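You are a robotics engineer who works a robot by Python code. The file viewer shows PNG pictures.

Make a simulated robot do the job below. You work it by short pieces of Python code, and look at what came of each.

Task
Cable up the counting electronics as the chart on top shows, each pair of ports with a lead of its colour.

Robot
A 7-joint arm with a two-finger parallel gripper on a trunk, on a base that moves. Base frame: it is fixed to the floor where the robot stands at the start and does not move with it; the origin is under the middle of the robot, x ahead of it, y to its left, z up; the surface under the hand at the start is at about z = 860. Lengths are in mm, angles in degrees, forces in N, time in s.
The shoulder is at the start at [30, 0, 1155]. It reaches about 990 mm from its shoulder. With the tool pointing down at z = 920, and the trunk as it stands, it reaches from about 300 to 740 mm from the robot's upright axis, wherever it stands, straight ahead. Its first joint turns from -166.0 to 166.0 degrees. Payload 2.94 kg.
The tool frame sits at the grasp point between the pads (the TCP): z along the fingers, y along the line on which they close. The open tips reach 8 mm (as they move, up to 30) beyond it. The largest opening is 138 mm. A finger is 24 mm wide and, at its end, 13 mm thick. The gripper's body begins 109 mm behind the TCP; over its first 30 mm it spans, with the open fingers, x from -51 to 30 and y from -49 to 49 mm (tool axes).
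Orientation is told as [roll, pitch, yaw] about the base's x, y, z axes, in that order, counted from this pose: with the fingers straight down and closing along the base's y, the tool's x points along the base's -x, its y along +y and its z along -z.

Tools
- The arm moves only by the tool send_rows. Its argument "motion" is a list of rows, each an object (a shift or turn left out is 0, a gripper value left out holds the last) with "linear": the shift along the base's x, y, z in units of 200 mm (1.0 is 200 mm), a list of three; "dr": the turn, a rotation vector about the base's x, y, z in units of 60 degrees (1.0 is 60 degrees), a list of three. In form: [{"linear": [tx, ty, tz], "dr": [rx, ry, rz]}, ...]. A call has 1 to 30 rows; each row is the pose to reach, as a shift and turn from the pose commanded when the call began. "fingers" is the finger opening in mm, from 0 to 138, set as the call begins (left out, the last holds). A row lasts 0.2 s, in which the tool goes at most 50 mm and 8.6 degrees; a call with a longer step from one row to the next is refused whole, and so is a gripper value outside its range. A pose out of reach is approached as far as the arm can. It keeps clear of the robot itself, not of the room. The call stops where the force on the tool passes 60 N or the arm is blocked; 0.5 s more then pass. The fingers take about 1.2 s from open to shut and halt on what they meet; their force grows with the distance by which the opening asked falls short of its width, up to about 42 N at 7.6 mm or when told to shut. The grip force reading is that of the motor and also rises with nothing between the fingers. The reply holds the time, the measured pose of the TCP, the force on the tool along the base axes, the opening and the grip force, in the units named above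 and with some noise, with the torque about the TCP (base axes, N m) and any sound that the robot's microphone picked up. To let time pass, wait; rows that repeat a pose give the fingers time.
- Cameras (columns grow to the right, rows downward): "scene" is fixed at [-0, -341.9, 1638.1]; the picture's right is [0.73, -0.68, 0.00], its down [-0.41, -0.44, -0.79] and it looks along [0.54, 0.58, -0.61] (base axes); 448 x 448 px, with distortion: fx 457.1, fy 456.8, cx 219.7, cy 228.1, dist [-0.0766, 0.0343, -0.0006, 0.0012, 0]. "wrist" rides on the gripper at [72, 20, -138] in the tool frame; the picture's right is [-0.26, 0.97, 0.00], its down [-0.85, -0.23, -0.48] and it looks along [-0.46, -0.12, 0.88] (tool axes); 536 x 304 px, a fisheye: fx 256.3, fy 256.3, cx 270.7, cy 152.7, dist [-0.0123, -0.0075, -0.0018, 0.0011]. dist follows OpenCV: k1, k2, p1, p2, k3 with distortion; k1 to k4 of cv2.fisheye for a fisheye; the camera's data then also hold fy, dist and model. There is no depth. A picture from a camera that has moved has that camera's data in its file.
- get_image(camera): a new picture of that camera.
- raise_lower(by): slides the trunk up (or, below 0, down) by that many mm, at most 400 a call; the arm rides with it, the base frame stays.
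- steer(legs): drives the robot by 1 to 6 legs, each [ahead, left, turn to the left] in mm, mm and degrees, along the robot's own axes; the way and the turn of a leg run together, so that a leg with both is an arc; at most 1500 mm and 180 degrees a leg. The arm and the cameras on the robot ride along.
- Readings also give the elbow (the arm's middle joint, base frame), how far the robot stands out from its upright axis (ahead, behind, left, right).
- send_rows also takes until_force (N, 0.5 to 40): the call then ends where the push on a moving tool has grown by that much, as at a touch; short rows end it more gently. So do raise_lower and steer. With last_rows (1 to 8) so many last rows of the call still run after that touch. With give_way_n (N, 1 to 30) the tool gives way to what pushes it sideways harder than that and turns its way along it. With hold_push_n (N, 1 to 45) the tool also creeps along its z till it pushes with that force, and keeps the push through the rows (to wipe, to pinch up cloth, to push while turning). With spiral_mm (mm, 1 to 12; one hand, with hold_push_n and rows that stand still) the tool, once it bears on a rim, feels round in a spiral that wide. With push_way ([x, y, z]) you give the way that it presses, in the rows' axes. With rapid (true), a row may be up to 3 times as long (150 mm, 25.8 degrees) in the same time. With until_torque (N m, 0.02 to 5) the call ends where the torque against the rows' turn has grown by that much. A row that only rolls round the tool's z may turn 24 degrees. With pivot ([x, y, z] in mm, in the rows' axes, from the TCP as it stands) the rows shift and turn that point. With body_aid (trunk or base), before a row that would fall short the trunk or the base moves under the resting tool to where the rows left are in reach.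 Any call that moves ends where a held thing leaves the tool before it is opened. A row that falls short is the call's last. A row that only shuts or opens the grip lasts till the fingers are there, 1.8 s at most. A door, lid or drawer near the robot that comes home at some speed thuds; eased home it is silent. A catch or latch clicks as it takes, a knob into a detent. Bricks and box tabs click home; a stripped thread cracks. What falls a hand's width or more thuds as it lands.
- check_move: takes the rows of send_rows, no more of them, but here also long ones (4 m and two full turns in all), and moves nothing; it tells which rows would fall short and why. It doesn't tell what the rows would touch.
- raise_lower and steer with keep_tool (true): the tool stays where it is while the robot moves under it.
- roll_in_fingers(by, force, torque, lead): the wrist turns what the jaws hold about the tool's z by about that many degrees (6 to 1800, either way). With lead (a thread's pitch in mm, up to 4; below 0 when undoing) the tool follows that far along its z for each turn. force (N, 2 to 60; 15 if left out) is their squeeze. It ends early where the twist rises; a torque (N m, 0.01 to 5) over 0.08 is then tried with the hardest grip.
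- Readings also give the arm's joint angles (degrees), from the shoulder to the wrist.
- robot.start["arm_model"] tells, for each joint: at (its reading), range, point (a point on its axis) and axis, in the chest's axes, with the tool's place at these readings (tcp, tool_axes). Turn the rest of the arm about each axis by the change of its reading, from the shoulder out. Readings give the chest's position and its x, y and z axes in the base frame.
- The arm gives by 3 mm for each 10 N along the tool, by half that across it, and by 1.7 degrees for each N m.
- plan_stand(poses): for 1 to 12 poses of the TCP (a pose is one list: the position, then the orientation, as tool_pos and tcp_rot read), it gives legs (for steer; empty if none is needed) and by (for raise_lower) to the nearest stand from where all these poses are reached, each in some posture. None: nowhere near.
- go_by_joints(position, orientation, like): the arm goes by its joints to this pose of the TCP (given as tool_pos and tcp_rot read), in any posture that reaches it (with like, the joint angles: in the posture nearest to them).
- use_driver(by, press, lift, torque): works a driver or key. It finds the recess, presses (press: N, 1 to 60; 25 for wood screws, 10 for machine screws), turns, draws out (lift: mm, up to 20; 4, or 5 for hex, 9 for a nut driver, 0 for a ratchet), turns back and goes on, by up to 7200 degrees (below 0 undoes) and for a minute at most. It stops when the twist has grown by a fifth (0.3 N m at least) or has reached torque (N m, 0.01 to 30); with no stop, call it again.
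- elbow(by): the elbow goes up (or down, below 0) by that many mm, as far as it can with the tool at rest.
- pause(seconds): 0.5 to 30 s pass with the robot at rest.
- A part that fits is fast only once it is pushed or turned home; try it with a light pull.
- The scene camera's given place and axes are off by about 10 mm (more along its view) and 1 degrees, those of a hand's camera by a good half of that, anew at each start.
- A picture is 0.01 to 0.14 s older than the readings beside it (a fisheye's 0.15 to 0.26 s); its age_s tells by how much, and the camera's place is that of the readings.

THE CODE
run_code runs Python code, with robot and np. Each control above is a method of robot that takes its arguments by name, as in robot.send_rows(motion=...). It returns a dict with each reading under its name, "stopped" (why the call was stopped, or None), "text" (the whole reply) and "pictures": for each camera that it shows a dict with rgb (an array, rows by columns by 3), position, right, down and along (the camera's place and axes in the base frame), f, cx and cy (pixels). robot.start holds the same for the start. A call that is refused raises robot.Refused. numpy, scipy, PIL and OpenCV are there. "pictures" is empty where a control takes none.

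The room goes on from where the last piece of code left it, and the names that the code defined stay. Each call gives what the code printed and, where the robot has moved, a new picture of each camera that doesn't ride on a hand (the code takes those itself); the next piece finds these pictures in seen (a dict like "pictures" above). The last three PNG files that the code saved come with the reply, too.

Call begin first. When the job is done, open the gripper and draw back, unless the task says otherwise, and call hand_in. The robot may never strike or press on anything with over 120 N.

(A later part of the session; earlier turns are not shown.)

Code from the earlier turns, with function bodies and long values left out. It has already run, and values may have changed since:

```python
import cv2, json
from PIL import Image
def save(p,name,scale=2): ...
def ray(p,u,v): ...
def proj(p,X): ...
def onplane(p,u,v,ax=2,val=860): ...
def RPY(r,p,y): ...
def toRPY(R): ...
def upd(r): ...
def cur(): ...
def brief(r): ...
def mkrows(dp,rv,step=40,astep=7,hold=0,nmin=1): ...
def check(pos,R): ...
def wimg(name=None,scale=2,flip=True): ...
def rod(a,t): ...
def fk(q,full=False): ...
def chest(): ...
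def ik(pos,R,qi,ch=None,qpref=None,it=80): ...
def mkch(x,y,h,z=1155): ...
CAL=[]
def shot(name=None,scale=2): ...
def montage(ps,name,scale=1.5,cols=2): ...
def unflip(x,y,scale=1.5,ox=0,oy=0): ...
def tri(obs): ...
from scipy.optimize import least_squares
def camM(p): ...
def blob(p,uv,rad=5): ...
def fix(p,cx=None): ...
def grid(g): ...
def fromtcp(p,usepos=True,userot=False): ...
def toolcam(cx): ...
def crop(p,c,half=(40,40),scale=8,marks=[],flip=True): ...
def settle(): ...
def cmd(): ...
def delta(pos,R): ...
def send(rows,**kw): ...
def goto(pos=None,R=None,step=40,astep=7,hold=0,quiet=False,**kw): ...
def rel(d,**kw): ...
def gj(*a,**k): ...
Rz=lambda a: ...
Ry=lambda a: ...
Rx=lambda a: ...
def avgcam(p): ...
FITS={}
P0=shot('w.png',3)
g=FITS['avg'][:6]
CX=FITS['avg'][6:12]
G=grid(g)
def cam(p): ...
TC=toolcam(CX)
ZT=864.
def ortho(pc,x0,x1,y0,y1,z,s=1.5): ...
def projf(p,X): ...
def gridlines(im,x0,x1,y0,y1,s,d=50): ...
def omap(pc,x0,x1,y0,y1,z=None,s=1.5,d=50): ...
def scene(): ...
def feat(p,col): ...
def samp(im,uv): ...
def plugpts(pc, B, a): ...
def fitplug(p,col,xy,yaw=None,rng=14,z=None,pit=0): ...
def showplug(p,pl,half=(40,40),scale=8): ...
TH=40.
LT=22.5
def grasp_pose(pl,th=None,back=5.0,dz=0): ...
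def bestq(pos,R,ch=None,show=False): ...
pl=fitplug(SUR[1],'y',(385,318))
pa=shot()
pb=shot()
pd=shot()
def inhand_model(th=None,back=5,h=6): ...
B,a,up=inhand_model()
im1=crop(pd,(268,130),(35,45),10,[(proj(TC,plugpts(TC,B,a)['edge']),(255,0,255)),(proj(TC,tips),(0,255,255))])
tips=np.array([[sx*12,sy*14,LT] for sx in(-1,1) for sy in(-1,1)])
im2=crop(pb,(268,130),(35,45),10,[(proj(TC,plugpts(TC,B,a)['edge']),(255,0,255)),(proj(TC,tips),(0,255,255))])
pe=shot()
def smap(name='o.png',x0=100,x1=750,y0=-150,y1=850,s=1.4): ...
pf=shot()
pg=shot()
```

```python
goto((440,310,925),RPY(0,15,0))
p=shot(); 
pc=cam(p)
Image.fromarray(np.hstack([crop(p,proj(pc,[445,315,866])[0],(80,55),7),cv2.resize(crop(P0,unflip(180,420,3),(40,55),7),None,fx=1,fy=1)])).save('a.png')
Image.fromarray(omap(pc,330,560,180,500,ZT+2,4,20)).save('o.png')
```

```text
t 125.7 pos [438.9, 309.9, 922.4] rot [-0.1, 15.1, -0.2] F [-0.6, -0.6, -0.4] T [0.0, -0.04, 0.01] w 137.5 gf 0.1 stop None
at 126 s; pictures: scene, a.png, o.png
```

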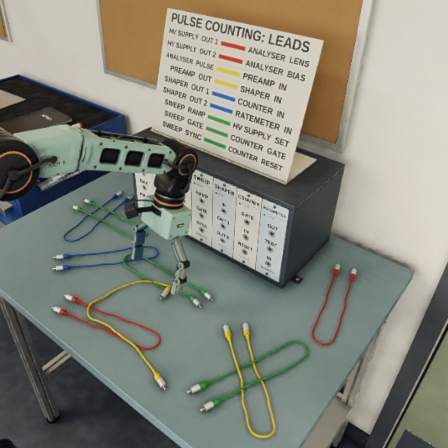

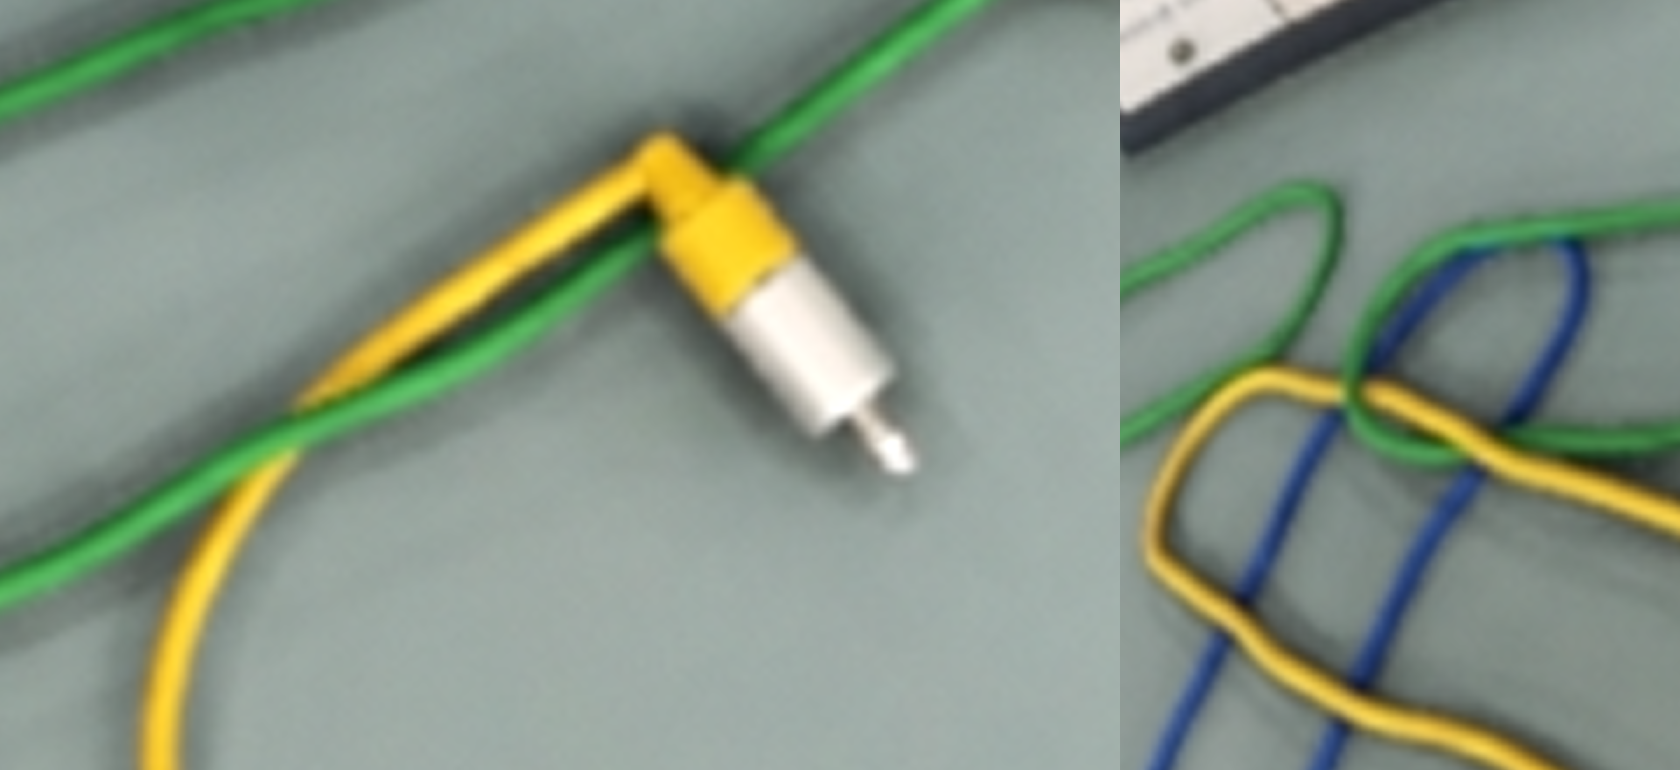

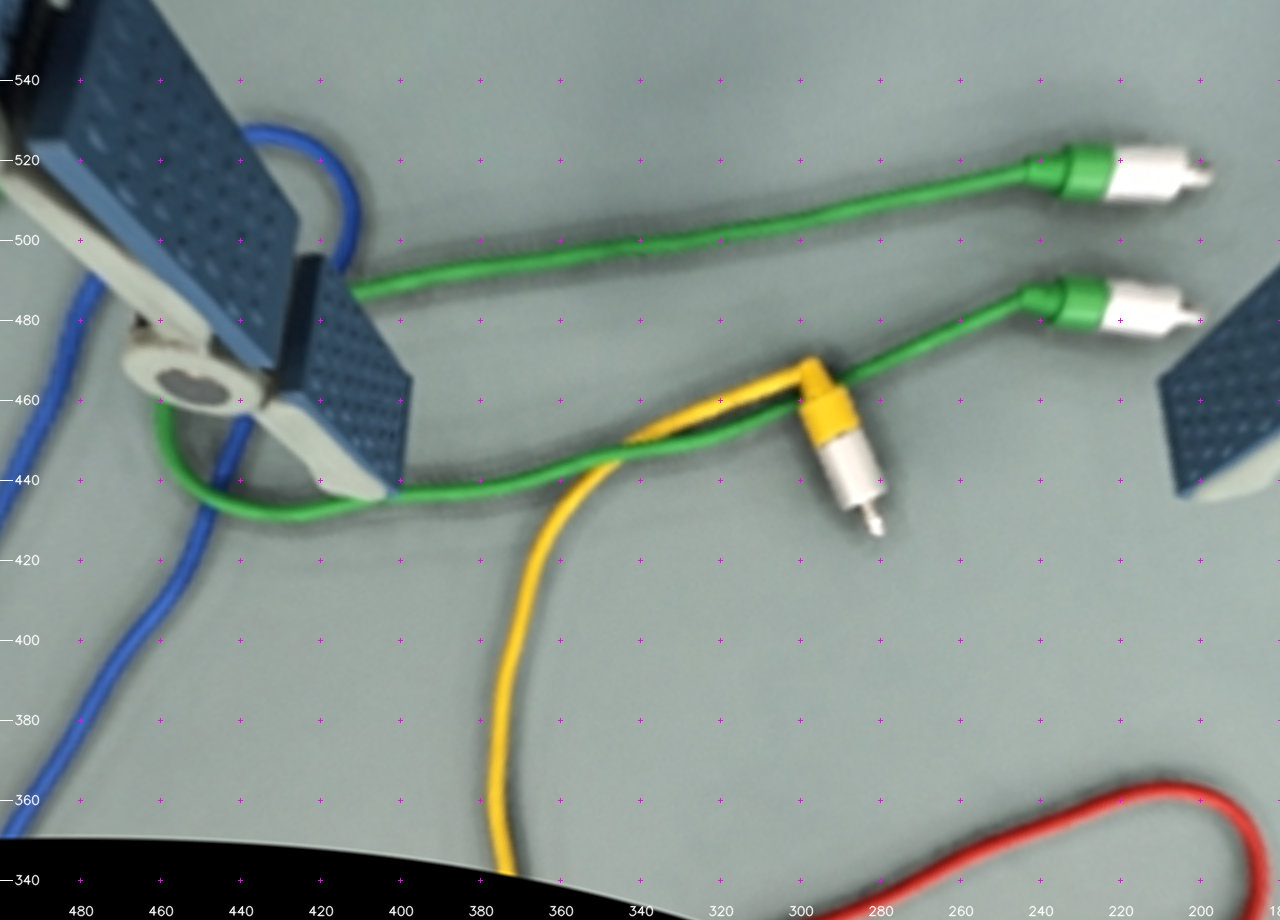

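```python
ZT=862.5
pl=fitplug(p,'y',(448,291),-160,8,z=870); print(pl)
for xy in[(518,222),(484,224)]: print(fitplug(p,'g',xy,-90,8))
c=pl['B']+pl['a']*13; yw=pl['yaw']+180
goto((c[0],c[1],925),RPY(0,0,yw),fingers=28,hold=4)
goto((c[0],c[1],895),None,hold=2)
r=rel((0,0,-14),step=1.5,until_force=3)
pa=shot()
r=send([{'linear':[0,0,0]}],fingers=0); brief(r)
rel((0,0,22),step=10)
goto((478,292,905),RPY(0,0,yw+68),step=10,hold=1)
pb=shot()
montage([pa,pb],'m.png')
```

```text
{'B': array([448.96, 290.96, 870.  ]), 'yaw': np.float64(-157.25241950932775), 'a': array([-0.92, -0.39,  0.  ]), 'score': np.float64(2.2356934547424316), 'col': 'y'}
{'B': array([515.24, 225.17, 868.5 ]), 'yaw': np.float64(-91.78258408590209), 'a': array([-0.03, -1.  ,  0.  ]), 'score': np.float64(2.1141326427459717), 'col': 'g'}
{'B': array([482.63, 226.34, 868.5 ]), 'yaw': np.float64(-96.3010693388429), 'a': array([-0.11, -0.99,  0.  ]), 'score': np.float64(2.131101369857788), 'col': 'g'}
t 127.8 pos [436.4, 287.1, 923.2] rot [-0.3, 0.0, 22.8] F [-0.5, -0.7, -0.1] T [-0.03, 0.01, 0.01] w 28.4 gf 0.0 stop None
t 128.7 pos [436.8, 287.3, 896.4] rot [-0.3, 0.0, 22.8] F [-0.3, -0.2, 0.5] T [0.0, 0.0, 0.02] w 28.4 gf 0.6 stop None
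t 130.5 pos [436.9, 287.7, 890.5] rot [-0.3, 0.0, 22.8] F [-0.3, -0.1, 0.7] T [0.01, 0.0, -0.02] w 28.4 gf 0.0 stop stopped in row 7: the force on the tool changed by as much as was asked; the commanded pose now lies on the row's line, as far along as the tool got
t 132.2 pos [438.2, 287.3, 890.0] rot [-0.3, 0.1, 22.8] F [0.0, 0.0, 0.4] T [0.01, -0.01, -0.02] w 12.2 gf 41.9 stop None
t 133.5 pos [436.7, 285.4, 911.0] rot [-0.3, 0.1, 22.8] F [-0.4, 0.1, -0.3] T [0.01, -0.02, 0.0] w 12.2 gf 42.0 stop None
t 136.1 pos [478.0, 290.9, 902.6] rot [0.1, 0.1, 90.6] F [-0.6, 0.2, 0.3] T [0.01, 0.01, 0.0] w 12.2 gf 41.6 stop None
at 137 s; pictures: scene, m.png
```

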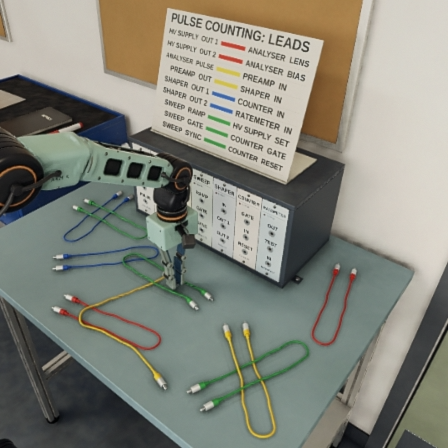

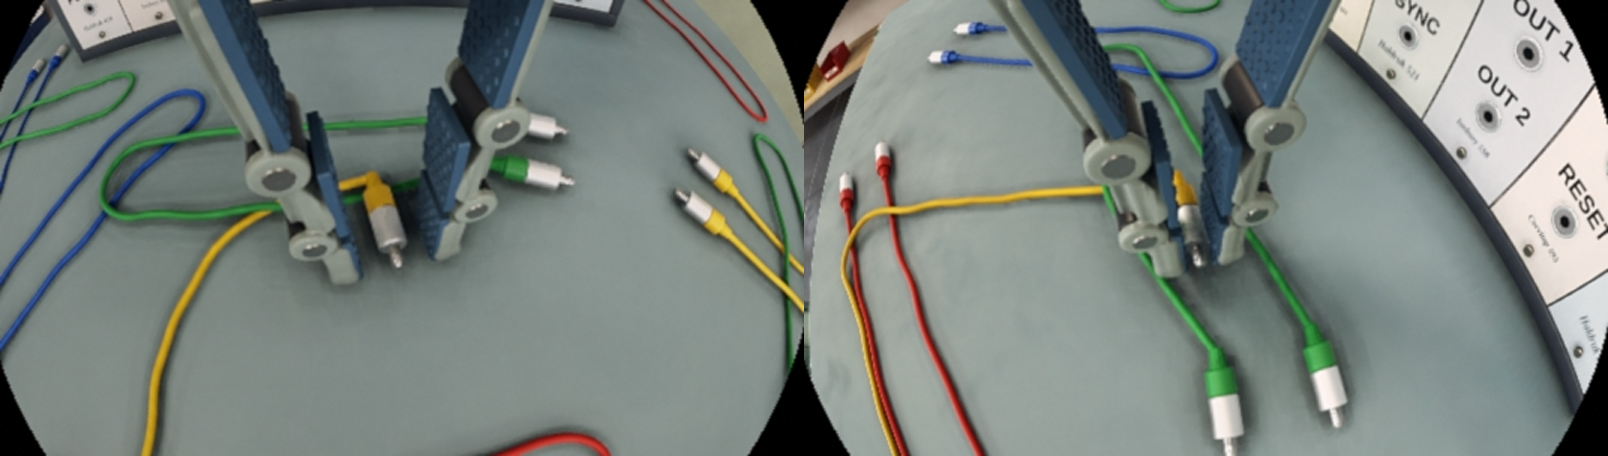

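```python
goto(None,RPY(0,0,50),hold=1)
pc2=shot()
sc=scene()
Image.fromarray(np.hstack([crop(pb,unflip(1110,200,1.5,804),(40,40),7),crop(pc2,(290,165),(70,40),7)])).save('a.png')
```

```text
t 138.4 pos [476.9, 292.9, 903.9] rot [0.1, 0.1, 49.8] F [0.2, 1.1, 0.4] T [0.03, 0.0, 0.02] w 12.2 gf 41.9 stop None
at 139 s; pictures: scene, a.png
```

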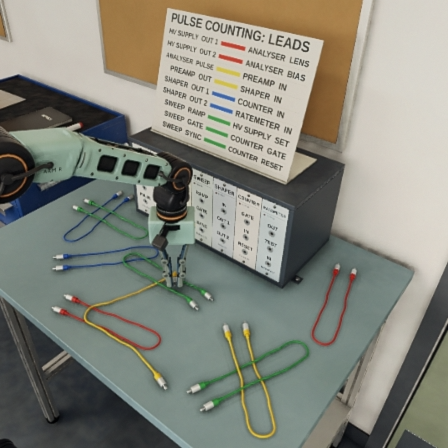

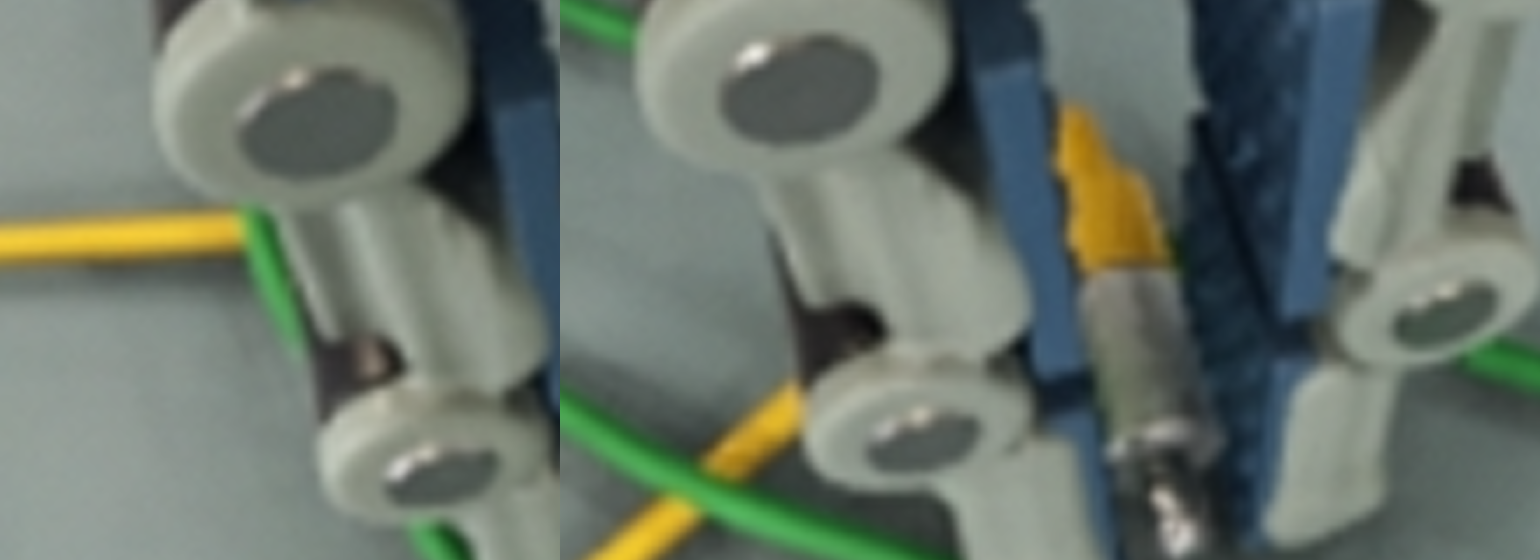

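```python
goto((481,292,903),RPY(0,0,90),hold=1)
rel((0,0,-10),step=2,until_force=2.5)
send([{'linear':[0,0,0]}],fingers=20)
rel((0,0,45),step=15,quiet=True)
goto((480,270,945),RPY(0,15,0),fingers=100)
p=shot('w.png',2); pc=cam(p)
for xy in[(515,225),(484,226)]: print(fitplug(p,'g',xy,-90,8))
```

```text
t 140.7 pos [480.1, 292.0, 903.9] rot [0.2, 0.2, 90.0] F [0.3, 0.3, -0.8] T [0.0, -0.04, 0.02] w 12.2 gf 41.1 stop None
t 142.3 pos [480.2, 292.9, 892.4] rot [0.2, 0.1, 89.9] F [0.3, 0.5, -0.1] T [-0.02, 0.01, -0.03] w 12.2 gf 41.7 stop None
t 147.6 pos [479.9, 268.6, 945.1] rot [0.2, 15.3, -0.3] F [-0.3, -0.6, 1.1] T [0.03, 0.03, 0.02] w 100.5 gf 0.1 stop None
{'B': array([515.97, 224.02, 868.5 ]), 'yaw': np.float64(-91.85110719999903), 'a': array([-0.03, -1.  ,  0.  ]), 'score': np.float64(2.1486270427703857), 'col': 'g'}
{'B': array([468.29, 226.2 , 868.5 ]), 'yaw': np.float64(-98.17983939107043), 'a': array([-0.14, -0.99,  0.  ]), 'score': np.float64(2.155818462371826), 'col': 'g'}
at 148 s; pictures: scene, w.png
```

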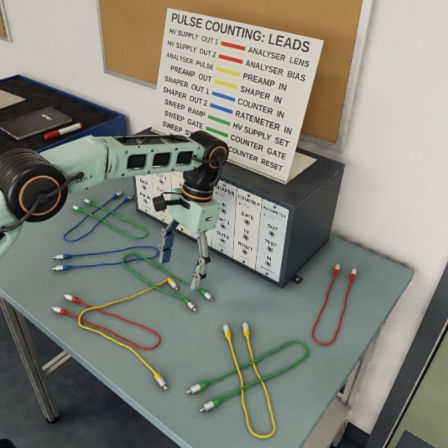

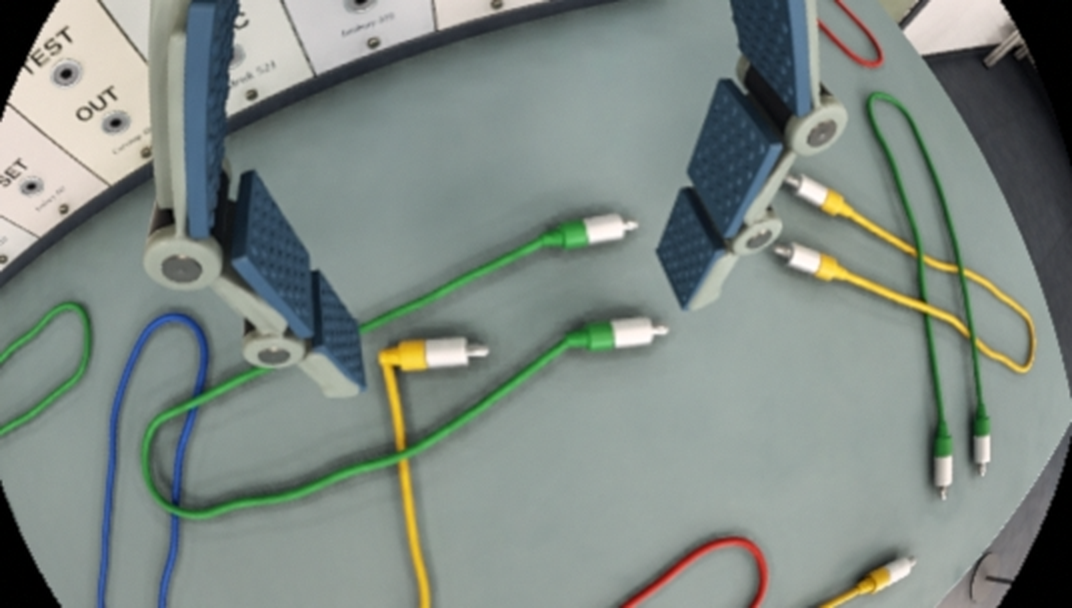

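```python
ZTOUCH=890.3
def grasp_pose(pl,th=None,back=7.0):
    th=TH if th is None else th
    R=RPY(0,-th,pl['yaw']); c=pl['B']-pl['a']*back; c=np.r_[c[:2],865.3]
    return c-R@np.array([12,0,LT]),R
pl=fitplug(p,'g',(468,226),-98,6); PTOP=p
P,R=grasp_pose(pl); print(P); bestq(P,R,show=True)
goto(P+[0,0,70],RPY(0,-10,-50),fingers=28)
r=goto(P+[0,0,50],R); print(r['joint angles'])
p1=shot(); print(fitplug(p1,'g',pl['B'],pl['yaw'],6))
goto(P+[0,0,8],R,hold=2)
r=rel((0,0,-14),step=1.5,until_force=3)
pb=shot(); print(fitplug(pb,'g',pl['B'],pl['yaw'],6))
B,a,up=inhand_model(back=7,h=3.3)
def showhand(p,B,a,w=6,sc=8):
    tips=np.array([[sx*12,sy*w,LT] for sx in(-1,1) for sy in(-1,1)])
    return crop(p,(268,135),(40,50),sc,[(proj(TC,plugpts(TC,B,a)['edge']),(255,0,255)),(proj(TC,tips),(0,255,255))])
Image.fromarray(np.hstack([showhand(pb,B,a,14),showplug(p1,pl,(40,50),8)])).save('a.png')
```

```text
[470.02 238.35 890.25]
0.5 [-24.  57. -34.  72. -11.  69. 111.] 0.0 [ 176.  427. 1247.]
0.52 [-27.  59. -41.  72.  -5.  68. 108.] 0.0 [ 173.  443. 1237.]
0.53 [-29.  61. -44.  72.  -1.  68. 105.] 0.0 [ 171.  452. 1231.]
0.58 [-33.  65. -54.  72.   9.  69.  99.] 0.0 [ 167.  473. 1211.]
t 150.2 pos [469.6, 238.3, 959.7] rot [0.5, -9.9, -50.2] F [0.0, -0.5, 0.6] T [0.03, 0.04, 0.01] w 27.8 gf 0.0 stop None
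t 152.3 pos [469.6, 237.3, 938.3] rot [0.5, -40.1, -98.7] F [0.5, -0.6, 1.0] T [0.0, 0.01, 0.01] w 27.8 gf 0.0 stop None
[-26.9, 54.5, -40.7, 71.7, -7.1, 72.3, 106.7]
{'B': array([468.57, 229.78, 868.5 ]), 'yaw': np.float64(-98.90169454895826), 'a': array([-0.15, -0.99,  0.  ]), 'score': np.float64(2.072287082672119), 'col': 'g'}
t 153.7 pos [466.6, 238.7, 898.1] rot [0.5, -40.1, -98.4] F [-0.8, -0.4, 1.4] T [0.0, 0.0, 0.04] w 27.8 gf 0.0 stop None
t 155.8 pos [470.6, 238.3, 891.1] rot [0.4, -40.1, -98.4] F [0.5, 0.9, 0.1] T [0.03, 0.01, 0.0] w 27.8 gf 0.0 stop stopped in row 8: the force on the tool changed by as much as was asked; the commanded pose now lies on the row's line, as far along as the tool got
{'B': array([469.13, 228.17, 868.5 ]), 'yaw': np.float64(-100.9335191854328), 'a': array([-0.19, -0.98,  0.  ]), 'score': np.float64(1.9260141849517822), 'col': 'g'}
at 156 s; pictures: scene, a.png
```

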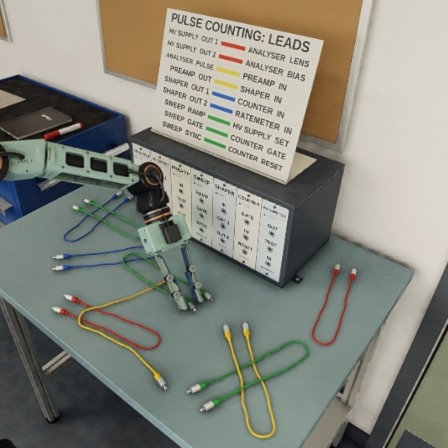

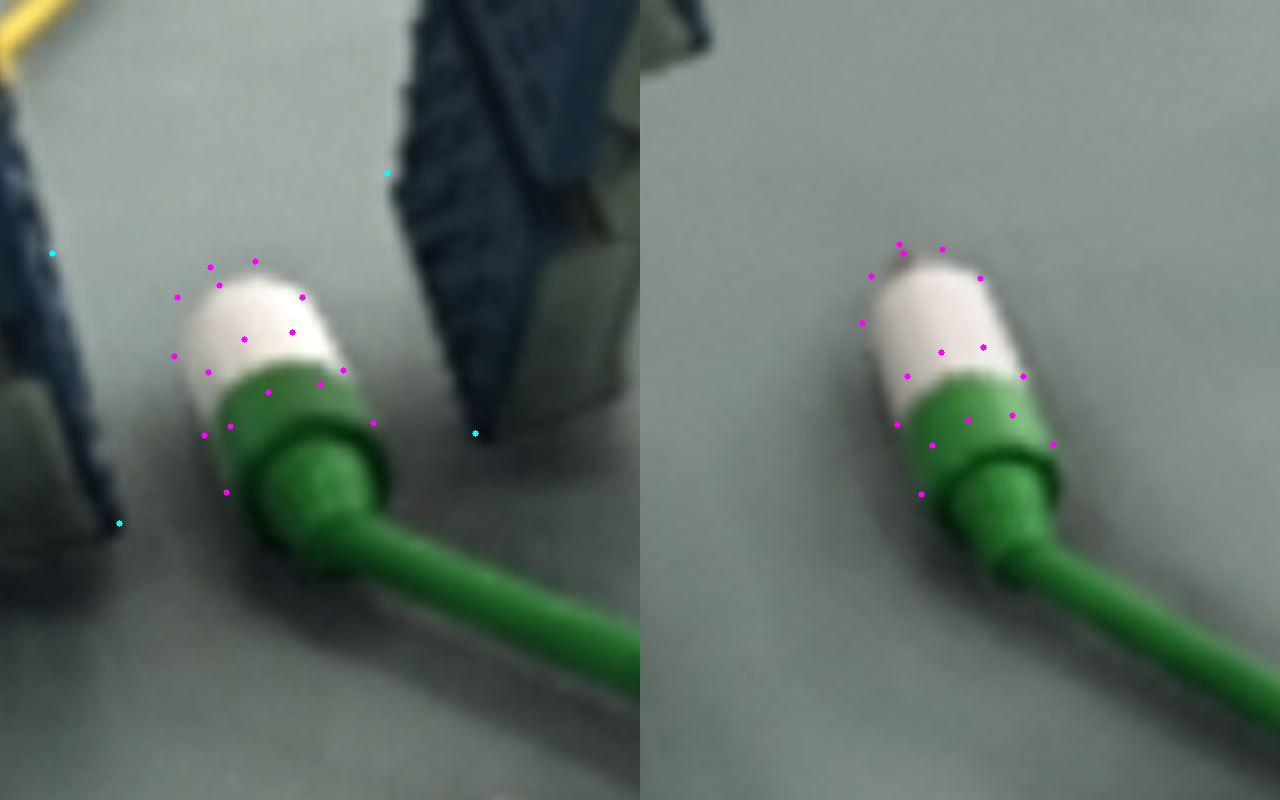

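```python
for z in (868,866,864): 
    print(z,[fitplug(q,'g',pl['B'],pl['yaw'],6,z=z)['B'][:2] for q in (PTOP,p1,pb)])
ZT=860.
def inhand_model(fw=15,dn=24.3,th=None,pit=0):
    th=TH if th is None else th; R=RPY(0,-th,0)
    a=R.T@np.array([np.cos(np.radians(pit)),0,np.sin(np.radians(pit))])
    return R.T@np.array([fw,0,-dn]),a
ims=[]
for fw in (9,12,15):
    B,a=inhand_model(fw); ims.append(showhand(pb,B,a,14,6))
Image.fromarray(np.hstack(ims)).save('a.png')
```

```text
868 [array([468.32, 226.07]), array([468.42, 229.22]), array([468.88, 227.1 ])]
866 [array([468.53, 225.51]), array([467.79, 226.64]), array([467.72, 223.04])]
864 [array([468.76, 224.95]), array([467.22, 224.26]), array([466.57, 218.75])]
at 156 s; pictures: a.png
```

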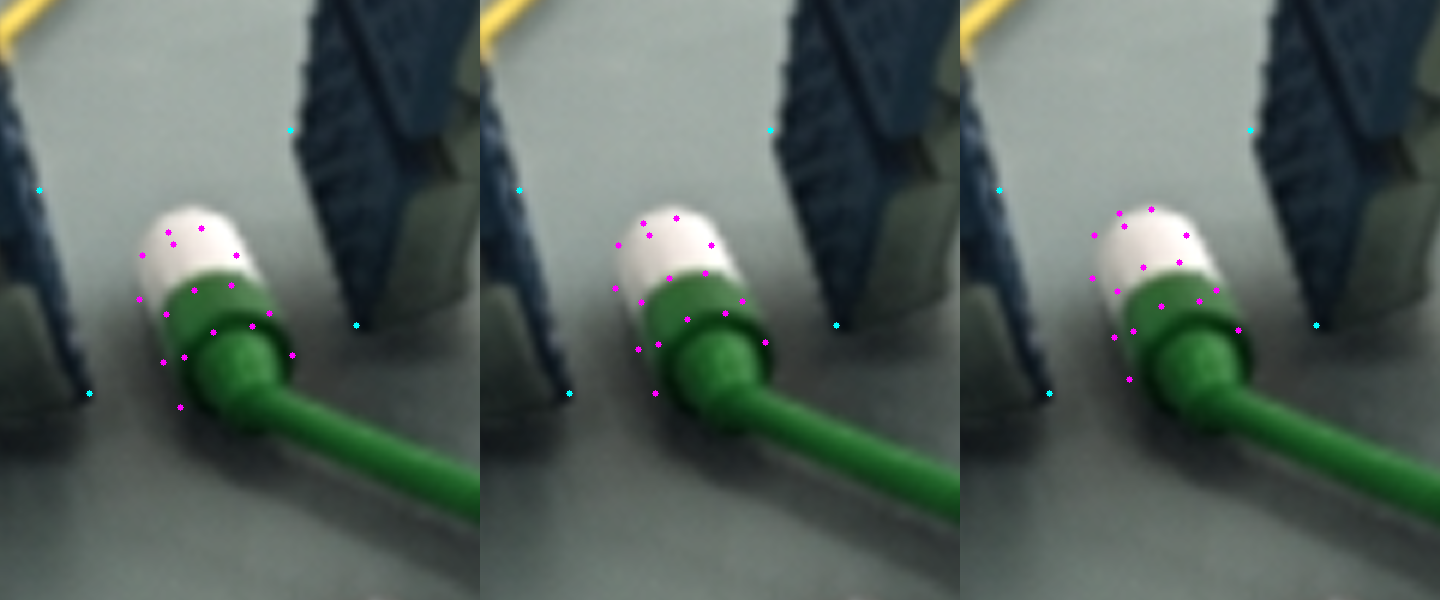

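```python
rel(-pl['a']*2.5+[0,0,1],quiet=True,hold=1)
r=rel((0,0,-4),step=1,until_force=3)
pb=shot()
r=send([{'linear':[0,0,0]}],fingers=0); brief(r)
pc_=shot()
rel((0,0,40),step=15,hold=1)
pd=shot()
B,a=inhand_model(15)
Image.fromarray(np.hstack([showhand(pb,B,a,14,6),showhand(pc_,B,a,6,6),showhand(pd,B,a,6,6)])).save('a.png')
YAW=g[3]; NI=np.array([np.cos(np.radians(YAW)),np.sin(np.radians(YAW)),0]); EU=np.array([np.sin(np.radians(YAW)),-np.cos(np.radians(YAW)),0]); EZ=np.array([0,0,1.])
D=FITS['avg'][12:].reshape(-1,6); CALC=[]
for p,d in zip(CAL,D):
    q=fix(avgcam(p),CX+np.r_[0,0,0,d[3:]]); q['position']=q['position']+d[:3]; CALC.append(q)
FS=2.0; FU=(-260,260); FV=(140,-105)
def faceP(u,v,off): return G[3,1]+np.multiply.outer(u,EU)+np.multiply.outer(v,EZ)-NI*off
def faceimg(pc,off,mask=False):
    U,V=np.meshgrid(np.arange(FU[0],FU[1],1/FS),np.arange(FV[0],FV[1],-1/FS))
    X=faceP(U.ravel(),V.ravel(),off); uv=projf(pc,X).reshape(*U.shape,2).astype(np.float32)
    return cv2.remap(pc['rgb'],uv[...,0],uv[...,1],cv2.INTER_CUBIC)
def hp(im):
    g_=im.astype(np.float32).mean(2); return g_/(cv2.GaussianBlur(g_,(0,0),8)+5)
for off in (-1,0,1,2,3,4):
    H=np.array([hp(faceimg(q,off)) for q in CALC])[:,60:440,300:740]
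    med=np.median(H,0); print(off,np.mean(np.minimum(np.abs(H-med),0.15)),med.std())
```

```text
t 158.7 pos [469.5, 241.6, 889.6] rot [0.4, -40.1, -98.4] F [-0.2, 0.2, 0.6] T [-0.03, 0.04, -0.02] w 27.8 gf 0.1 stop stopped in row 4: the force on the tool changed by as much as was asked; the commanded pose now lies on the row's line, as far along as the tool got
t 160.5 pos [469.1, 241.1, 889.5] rot [0.4, -40.1, -98.4] F [-0.2, -0.6, -1.4] T [-0.06, 0.02, 0.0] w 12.1 gf 42.0 stop None
t 162.2 pos [468.7, 240.8, 929.5] rot [0.4, -40.1, -98.4] F [0.2, 0.2, -0.7] T [0.01, 0.0, 0.01] w 12.1 gf 41.8 stop None
-1 0.039765842 0.1144085
0 0.03830411 0.11630593
1 0.042026173 0.111445785
2 0.045433164 0.10354886
3 0.048188057 0.09535671
4 0.05033186 0.08793108
at 163 s; pictures: scene, a.png
```

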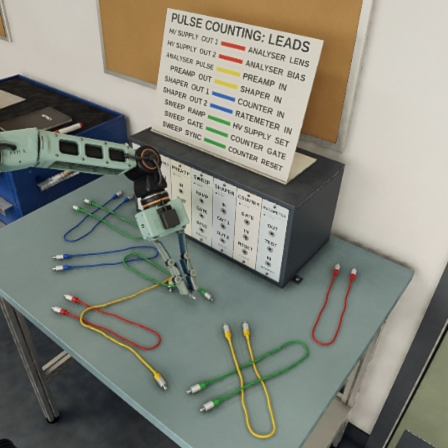

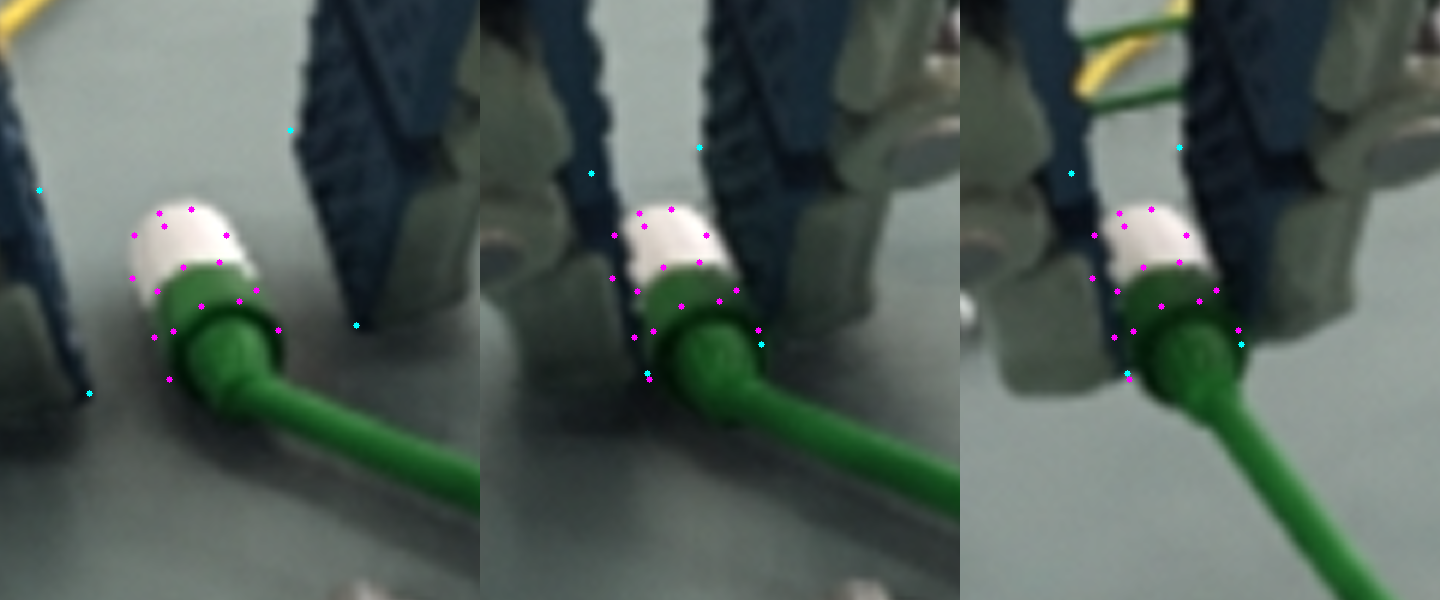

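```python
OFF=-0.2
stack=[];wts=[]
U,V=np.meshgrid(np.arange(FU[0],FU[1],1/FS),np.arange(FV[0],FV[1],-1/FS)); XF=faceP(U.ravel(),V.ravel(),OFF)
for q in CALC:
    im=faceimg(q,OFF).astype(np.float32); gq=im.mean(2)
    bg=cv2.morphologyEx(gq,cv2.MORPH_CLOSE,np.ones((15,15),np.uint8))
    ok=cv2.erode((bg>175).astype(np.uint8),np.ones((13,13),np.uint8))>0
    d=XF-q['position']; dist=np.linalg.norm(d,axis=1); res_=((d@NI)/dist**2).reshape(U.shape)
    stack.append(gq/(cv2.GaussianBlur(bg,(0,0),3)+1)); wts.append(ok*(res_*200)**6+1e-9)
REF=(np.sum(np.array(stack)*np.array(wts),0)/np.sum(wts,0)).astype(np.float32)
Image.fromarray(np.clip(REF*240,0,255).astype(np.uint8)).save('ref.png')
PATCH=[]
for i in range(7):
    u=(i-3)*g[4]
    for v in (45,0,-45): PATCH+= [(u,v,9,9),(u,v+16,17,7)]
    PATCH+=[(u,-76,7,5),(u-12,97,14,8),(u+12,97,14,8)]
def pnp(p,verbose=True,srch=7):
    pc=cam(p)
    for it in range(2):
        im=faceimg(pc,OFF).astype(np.float32).mean(2); ob=[]
        for u,v,hu,hv in PATCH:
            x,y=int(round((u-FU[0])*FS)),int(round((FV[0]-v)*FS)); a_,b_=int(hu*FS),int(hv*FS); s_=int((srch if it==0 else 2.5)*FS)
            X=faceP((x/FS+FU[0]),(FV[0]-y/FS),OFF); d=X-pc['position']
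            if d@NI/np.linalg.norm(d)<0.5: continue
            if y-b_-s_<0 or x-a_-s_<0: continue
            T=REF[y-b_:y+b_+1,x-a_:x+a_+1]; Wd=im[y-b_-s_:y+b_+s_+1,x-a_-s_:x+a_+s_+1]
            if Wd.std()<3: continue
            m=cv2.matchTemplate(Wd,T,cv2.TM_CCOEFF_NORMED); j,i=np.unravel_index(m.argmax(),m.shape)
            if m[j,i]<0.8 or i in(0,m.shape[1]-1) or j in(0,m.shape[0]-1): continue
            sub=lambda l,c,r:0.5*(l-r)/(l-2*c+r)
            dx=i-s_+sub(*m[j,i-1:i+2]); dy=j-s_+sub(*m[j-1:j+2,i])
            ob.append((X,proj(pc,X+EU*dx/FS-EZ*dy/FS)[0]))
        if len(ob)<3: print('pnp: too few',len(ob)); return None
        Xs=np.array([o[0] for o in ob]); uv=np.array([o[1] for o in ob]); p0=cam(p)
        s=least_squares(lambda x:np.r_[(proj(fix(p0,x),Xs)-uv).ravel()/0.2,x[:3]/3,x[3:]/0.08],np.zeros(6),loss='soft_l1')
        pc=fix(p0,s.x)
    R=camM(pc)@camM(TC).T; tcp=pc['position']-R@TC['position']
    if verbose: print('pnp n',len(ob),'rms',round(np.sqrt(np.mean(s.fun[:-6]**2))*0.2,2),'tcp',tcp,'read',p['tcp'],'rpy',toRPY(R))
    p['pc']=pc
    return tcp,R
HAND=dict(fw=15.,dn=24.3,y=-0.7,pit=0.)
def handBA():
    B,a=inhand_model(HAND['fw'],HAND['dn'],pit=HAND['pit']); return B+[0,HAND['y'],0],a
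def port_pose(i,j,gap):
    R=RPY(0,-TH+HAND['pit'],YAW); B,a=handBA()
    return G[i,j]-NI*gap-R@(B+a*26),R
def pin_err(p,i,j):
    o=pnp(p)
    if o is None: return None
    tcp,R=o; B,a=handBA(); d=tcp+R@(B+a*26)-G[i,j]
    e=np.array([d@NI,d@EU,d[2]]); print('pin rel port (in, right, up)',e); return e
goto((480,240,1020),RPY(0,-TH,-60),step=20)
P,R=port_pose(5,2,25); print(P); bestq(P,R,show=True)
goto(P-NI*50+[0,0,40],R,step=20)
r=goto(P,R,step=15,hold=1); print(r['joint angles'])
p=shot('w.png',2); e=pin_err(p,5,2)
```

```text
t 164.7 pos [478.1, 239.5, 1019.9] rot [0.1, -39.9, -60.1] F [-1.3, -0.2, -0.1] T [0.01, -0.02, 0.04] w 12.1 gf 41.5 stop None
[583.2  224.33 939.99]
0.06 [ 23.  35.   7.  96.  36.  13. -51.] 0.0 [ 124.  223. 1350.]
0.07 [ 26.  35.  12.  96.  26.  12. -43.] 0.0 [ 122.  212. 1349.]
0.1 [ 10.  35. -10.  96.  60.  19. -69.] 0.0 [ 131.  265. 1350.]
0.13 [ 35.  37.  24.  96.  -6.  11. -16.] 0.0 [ 118.  181. 1343.]
t 167.3 pos [532.6, 214.3, 979.0] rot [-0.2, -39.8, 9.5] F [-0.3, -1.0, -0.6] T [0.03, 0.01, 0.02] w 12.1 gf 42.1 stop None
t 169.0 pos [581.7, 223.7, 941.0] rot [-0.1, -39.8, 9.5] F [-0.3, 0.0, 0.3] T [0.0, 0.02, 0.03] w 12.1 gf 42.1 stop None
[36.9, 37.5, 27.3, 95.9, -13.8, 12.1, -8.8]
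pnp n 28 rms 0.2 tcp [582.46 223.12 939.96] read [581.6 223.7 941. ] rpy [ -0.14 -39.76   9.4 ]
pin rel port (in, right, up) [-26.03   1.03  -0.2 ]
at 170 s; pictures: scene, ref.png, w.png
```

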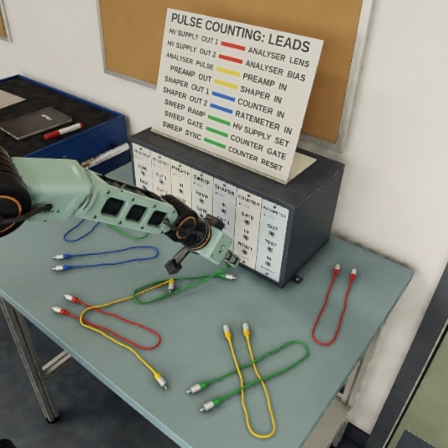

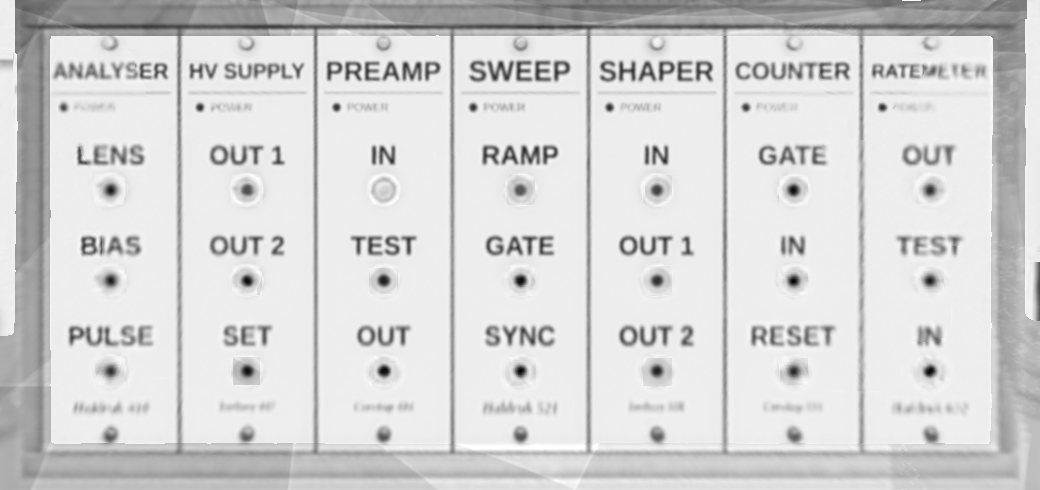

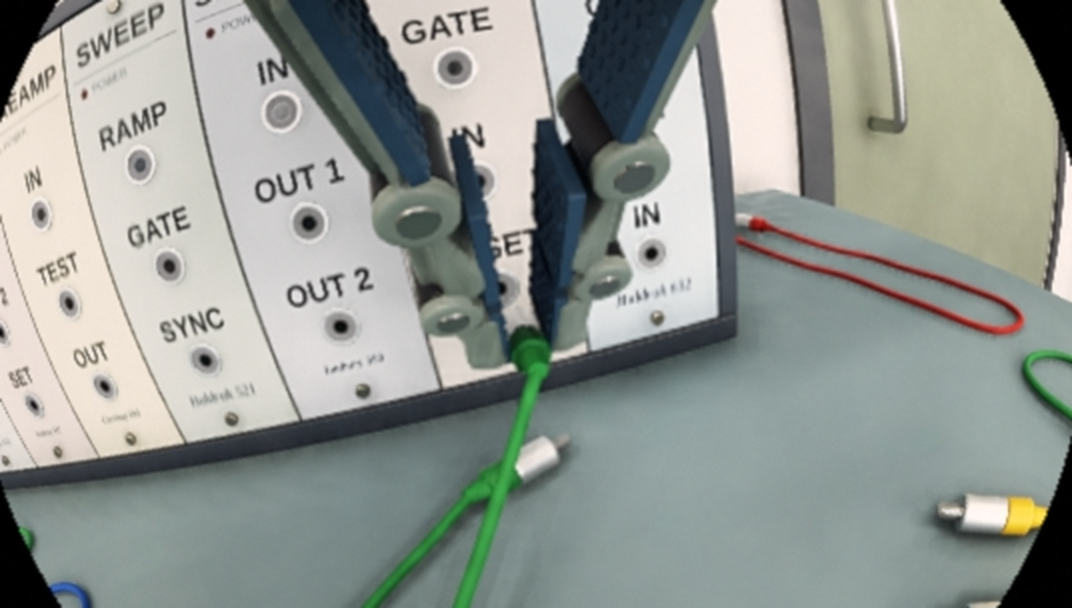

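```python
def frel(i=0,r=0,u=0,**kw): return rel(NI*i+EU*r+EZ*u,**kw)
def ff(r):
    f=np.array(r.get('mean force',r['wrist_force'])); return np.array([f@NI,f@EU,f[2]])
frel(-e[0]-5,-e[1],-e[2],step=8,quiet=True)
p=shot(); e=pin_err(p,5,2); ims=[showhand(p,*handBA(),6,5)]
frel(-e[0]-2,-e[1],-e[2],quiet=True)
for k in range(14):
    r=frel(1,quiet=True,hold=3); f=ff(r); print(k-1,f,[l for l in r['text'].split('\n') if 'sound' in l or 'click' in l])
    if abs(f[0])>10: break
p=shot(); e=pin_err(p,5,2); ims.append(showhand(p,*handBA(),6,5))
Image.fromarray(np.hstack(ims)).save('a.png')
```

```text
pnp n 25 rms 0.23 tcp [603.3  226.85 939.96] read [602.6 227.1 939.6] rpy [ -0.11 -39.82   9.38]
pin rel port (in, right, up) [-4.83  0.67 -0.16]
-1 [-0.05 -0.49 -0.08] []
0 [-0.23 -0.11 -0.44] []
1 [-0.19 -0.18 -0.12] []
2 [-0.25  0.05  0.01] []
3 [-0.58  0.56  0.25] []
4 [-1.48  1.11 -0.33] []
5 [-2.54  1.9  -0.61] []
6 [-3.04  1.95 -0.48] []
7 [-4.86  1.77  0.14] []
8 [-5.13  1.16  0.1 ] []
9 [-6.29  1.66  0.42] []
10 [-6.81  1.28  1.62] []
11 [-8.49  1.38  1.42] []
12 [-9.22  1.21  2.16] []
pnp n 24 rms 0.25 tcp [616.23 229.63 940.48] read [615.9 230.7 940.2] rpy [ -0.18 -39.36   9.26]
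pin rel port (in, right, up) [8.17 0.13 0.04]
at 186 s; pictures: scene, a.png
```

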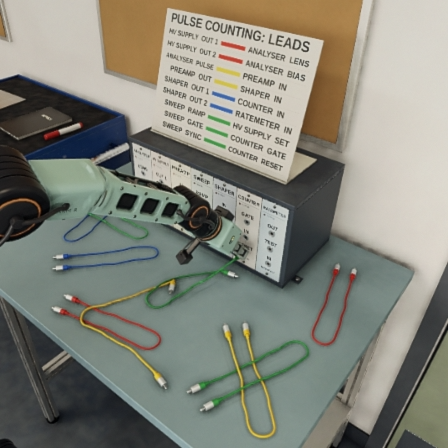

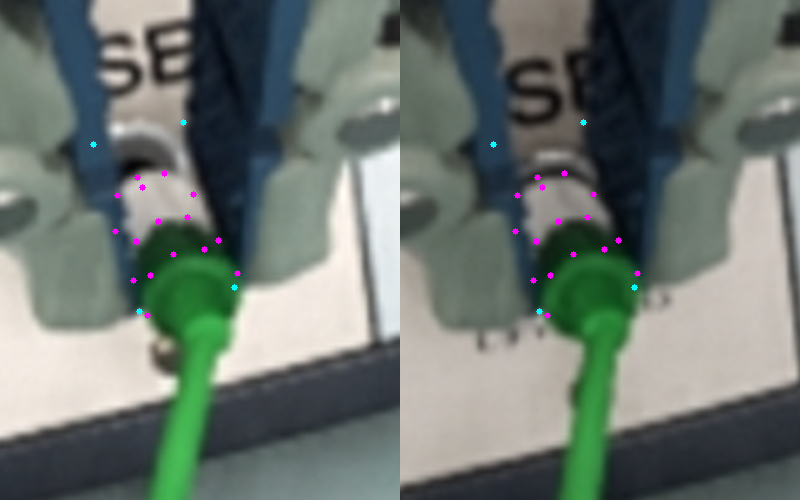

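```python
KNOWN=('t:','tool_pos','tcp_rot','wrist_force','mean force','torque','gripper_width','grasp_force','joint angles','elbow','trunk travel','robot x','stands out','chest','joints allow')
def extra(r): return [l for l in r['text'].split('\n') if not l.startswith(KNOWN)]
for k in range(13,22):
    r=frel(1,quiet=True,hold=3); f=ff(r); p=wimg(); o=pnp(p,False); B,a=handBA(); d=o[0]+o[1]@(B+a*26)-G[5,2]
    print(k,f,round(d@NI,2),extra(r))
    if abs(f[0])>20: break
Image.fromarray(showhand(p,*handBA(),6,7)).save('a.png')
```

```text
13 [-9.27  1.65  0.48] 10.21 []
14 [-8.69  2.05  0.4 ] 11.58 ['heard: snap']
15 [-9.94  2.39  0.54] 12.28 []
16 [-10.37   1.21   1.64] 12.34 []
17 [-12.8    0.85   2.4 ] 12.34 []
18 [-12.84   0.81   2.41] 12.34 []
19 [-15.7    0.94   2.47] 12.51 []
20 [-16.95   1.47   1.94] 12.62 []
21 [-18.58   2.13   1.53] 12.67 []
at 195 s; pictures: scene, a.png
```

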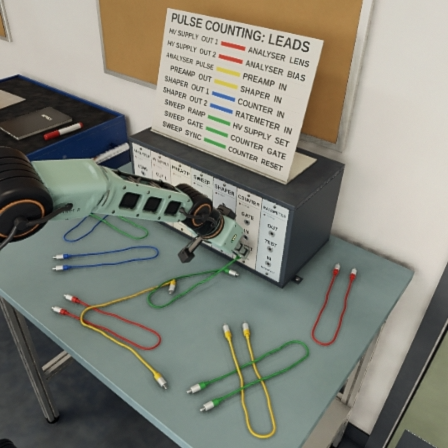

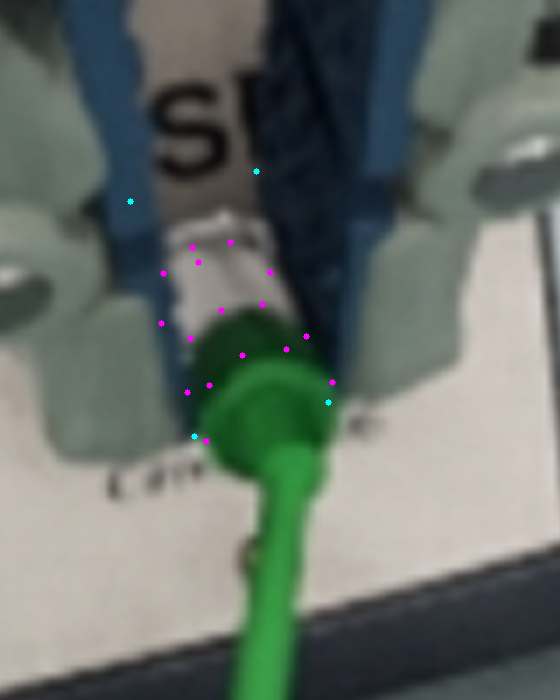

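```python
def depth(i,j):
    p=wimg(); o=pnp(p,False)
    if o is None: return np.nan
    B,a=handBA(); return round(float((o[0]+o[1]@(B+a*26)-G[i,j])@NI),2)
for d in (-5,-2,-1,-1,-1,-1):
    r=frel(d,quiet=True,hold=3); f=ff(r); print(f,depth(5,2),extra(r))
    if f[0]>2: break
frel(f[0]*0.4,quiet=True,hold=1)
send([{'linear':[0,0,0]}],fingers=26)
frel(-15,0,25,step=10,quiet=True)
frel(-50,0,40,step=25,quiet=True)
goto((540,260,1010),RPY(0,0,9),fingers=90)
p=shot('w.png',3)
```

```text
[-8.94  2.67 -0.3 ] 12.68 []
[-3.71  2.42 -1.9 ] 12.72 []
[-2.33  1.69 -2.36] 12.75 []
[-1.1   2.58 -2.35] 12.74 []
[ 0.94  3.13 -2.53] 12.67 []
[ 1.92  2.88 -2.44] 12.68 []
t 206.1 pos [539.1, 260.9, 1009.7] rot [0.0, 0.4, 8.9] F [0.2, 0.2, 0.3] T [-0.01, -0.01, 0.02] w 90.1 gf 0.0 stop None
at 207 s; pictures: scene, w.png
```

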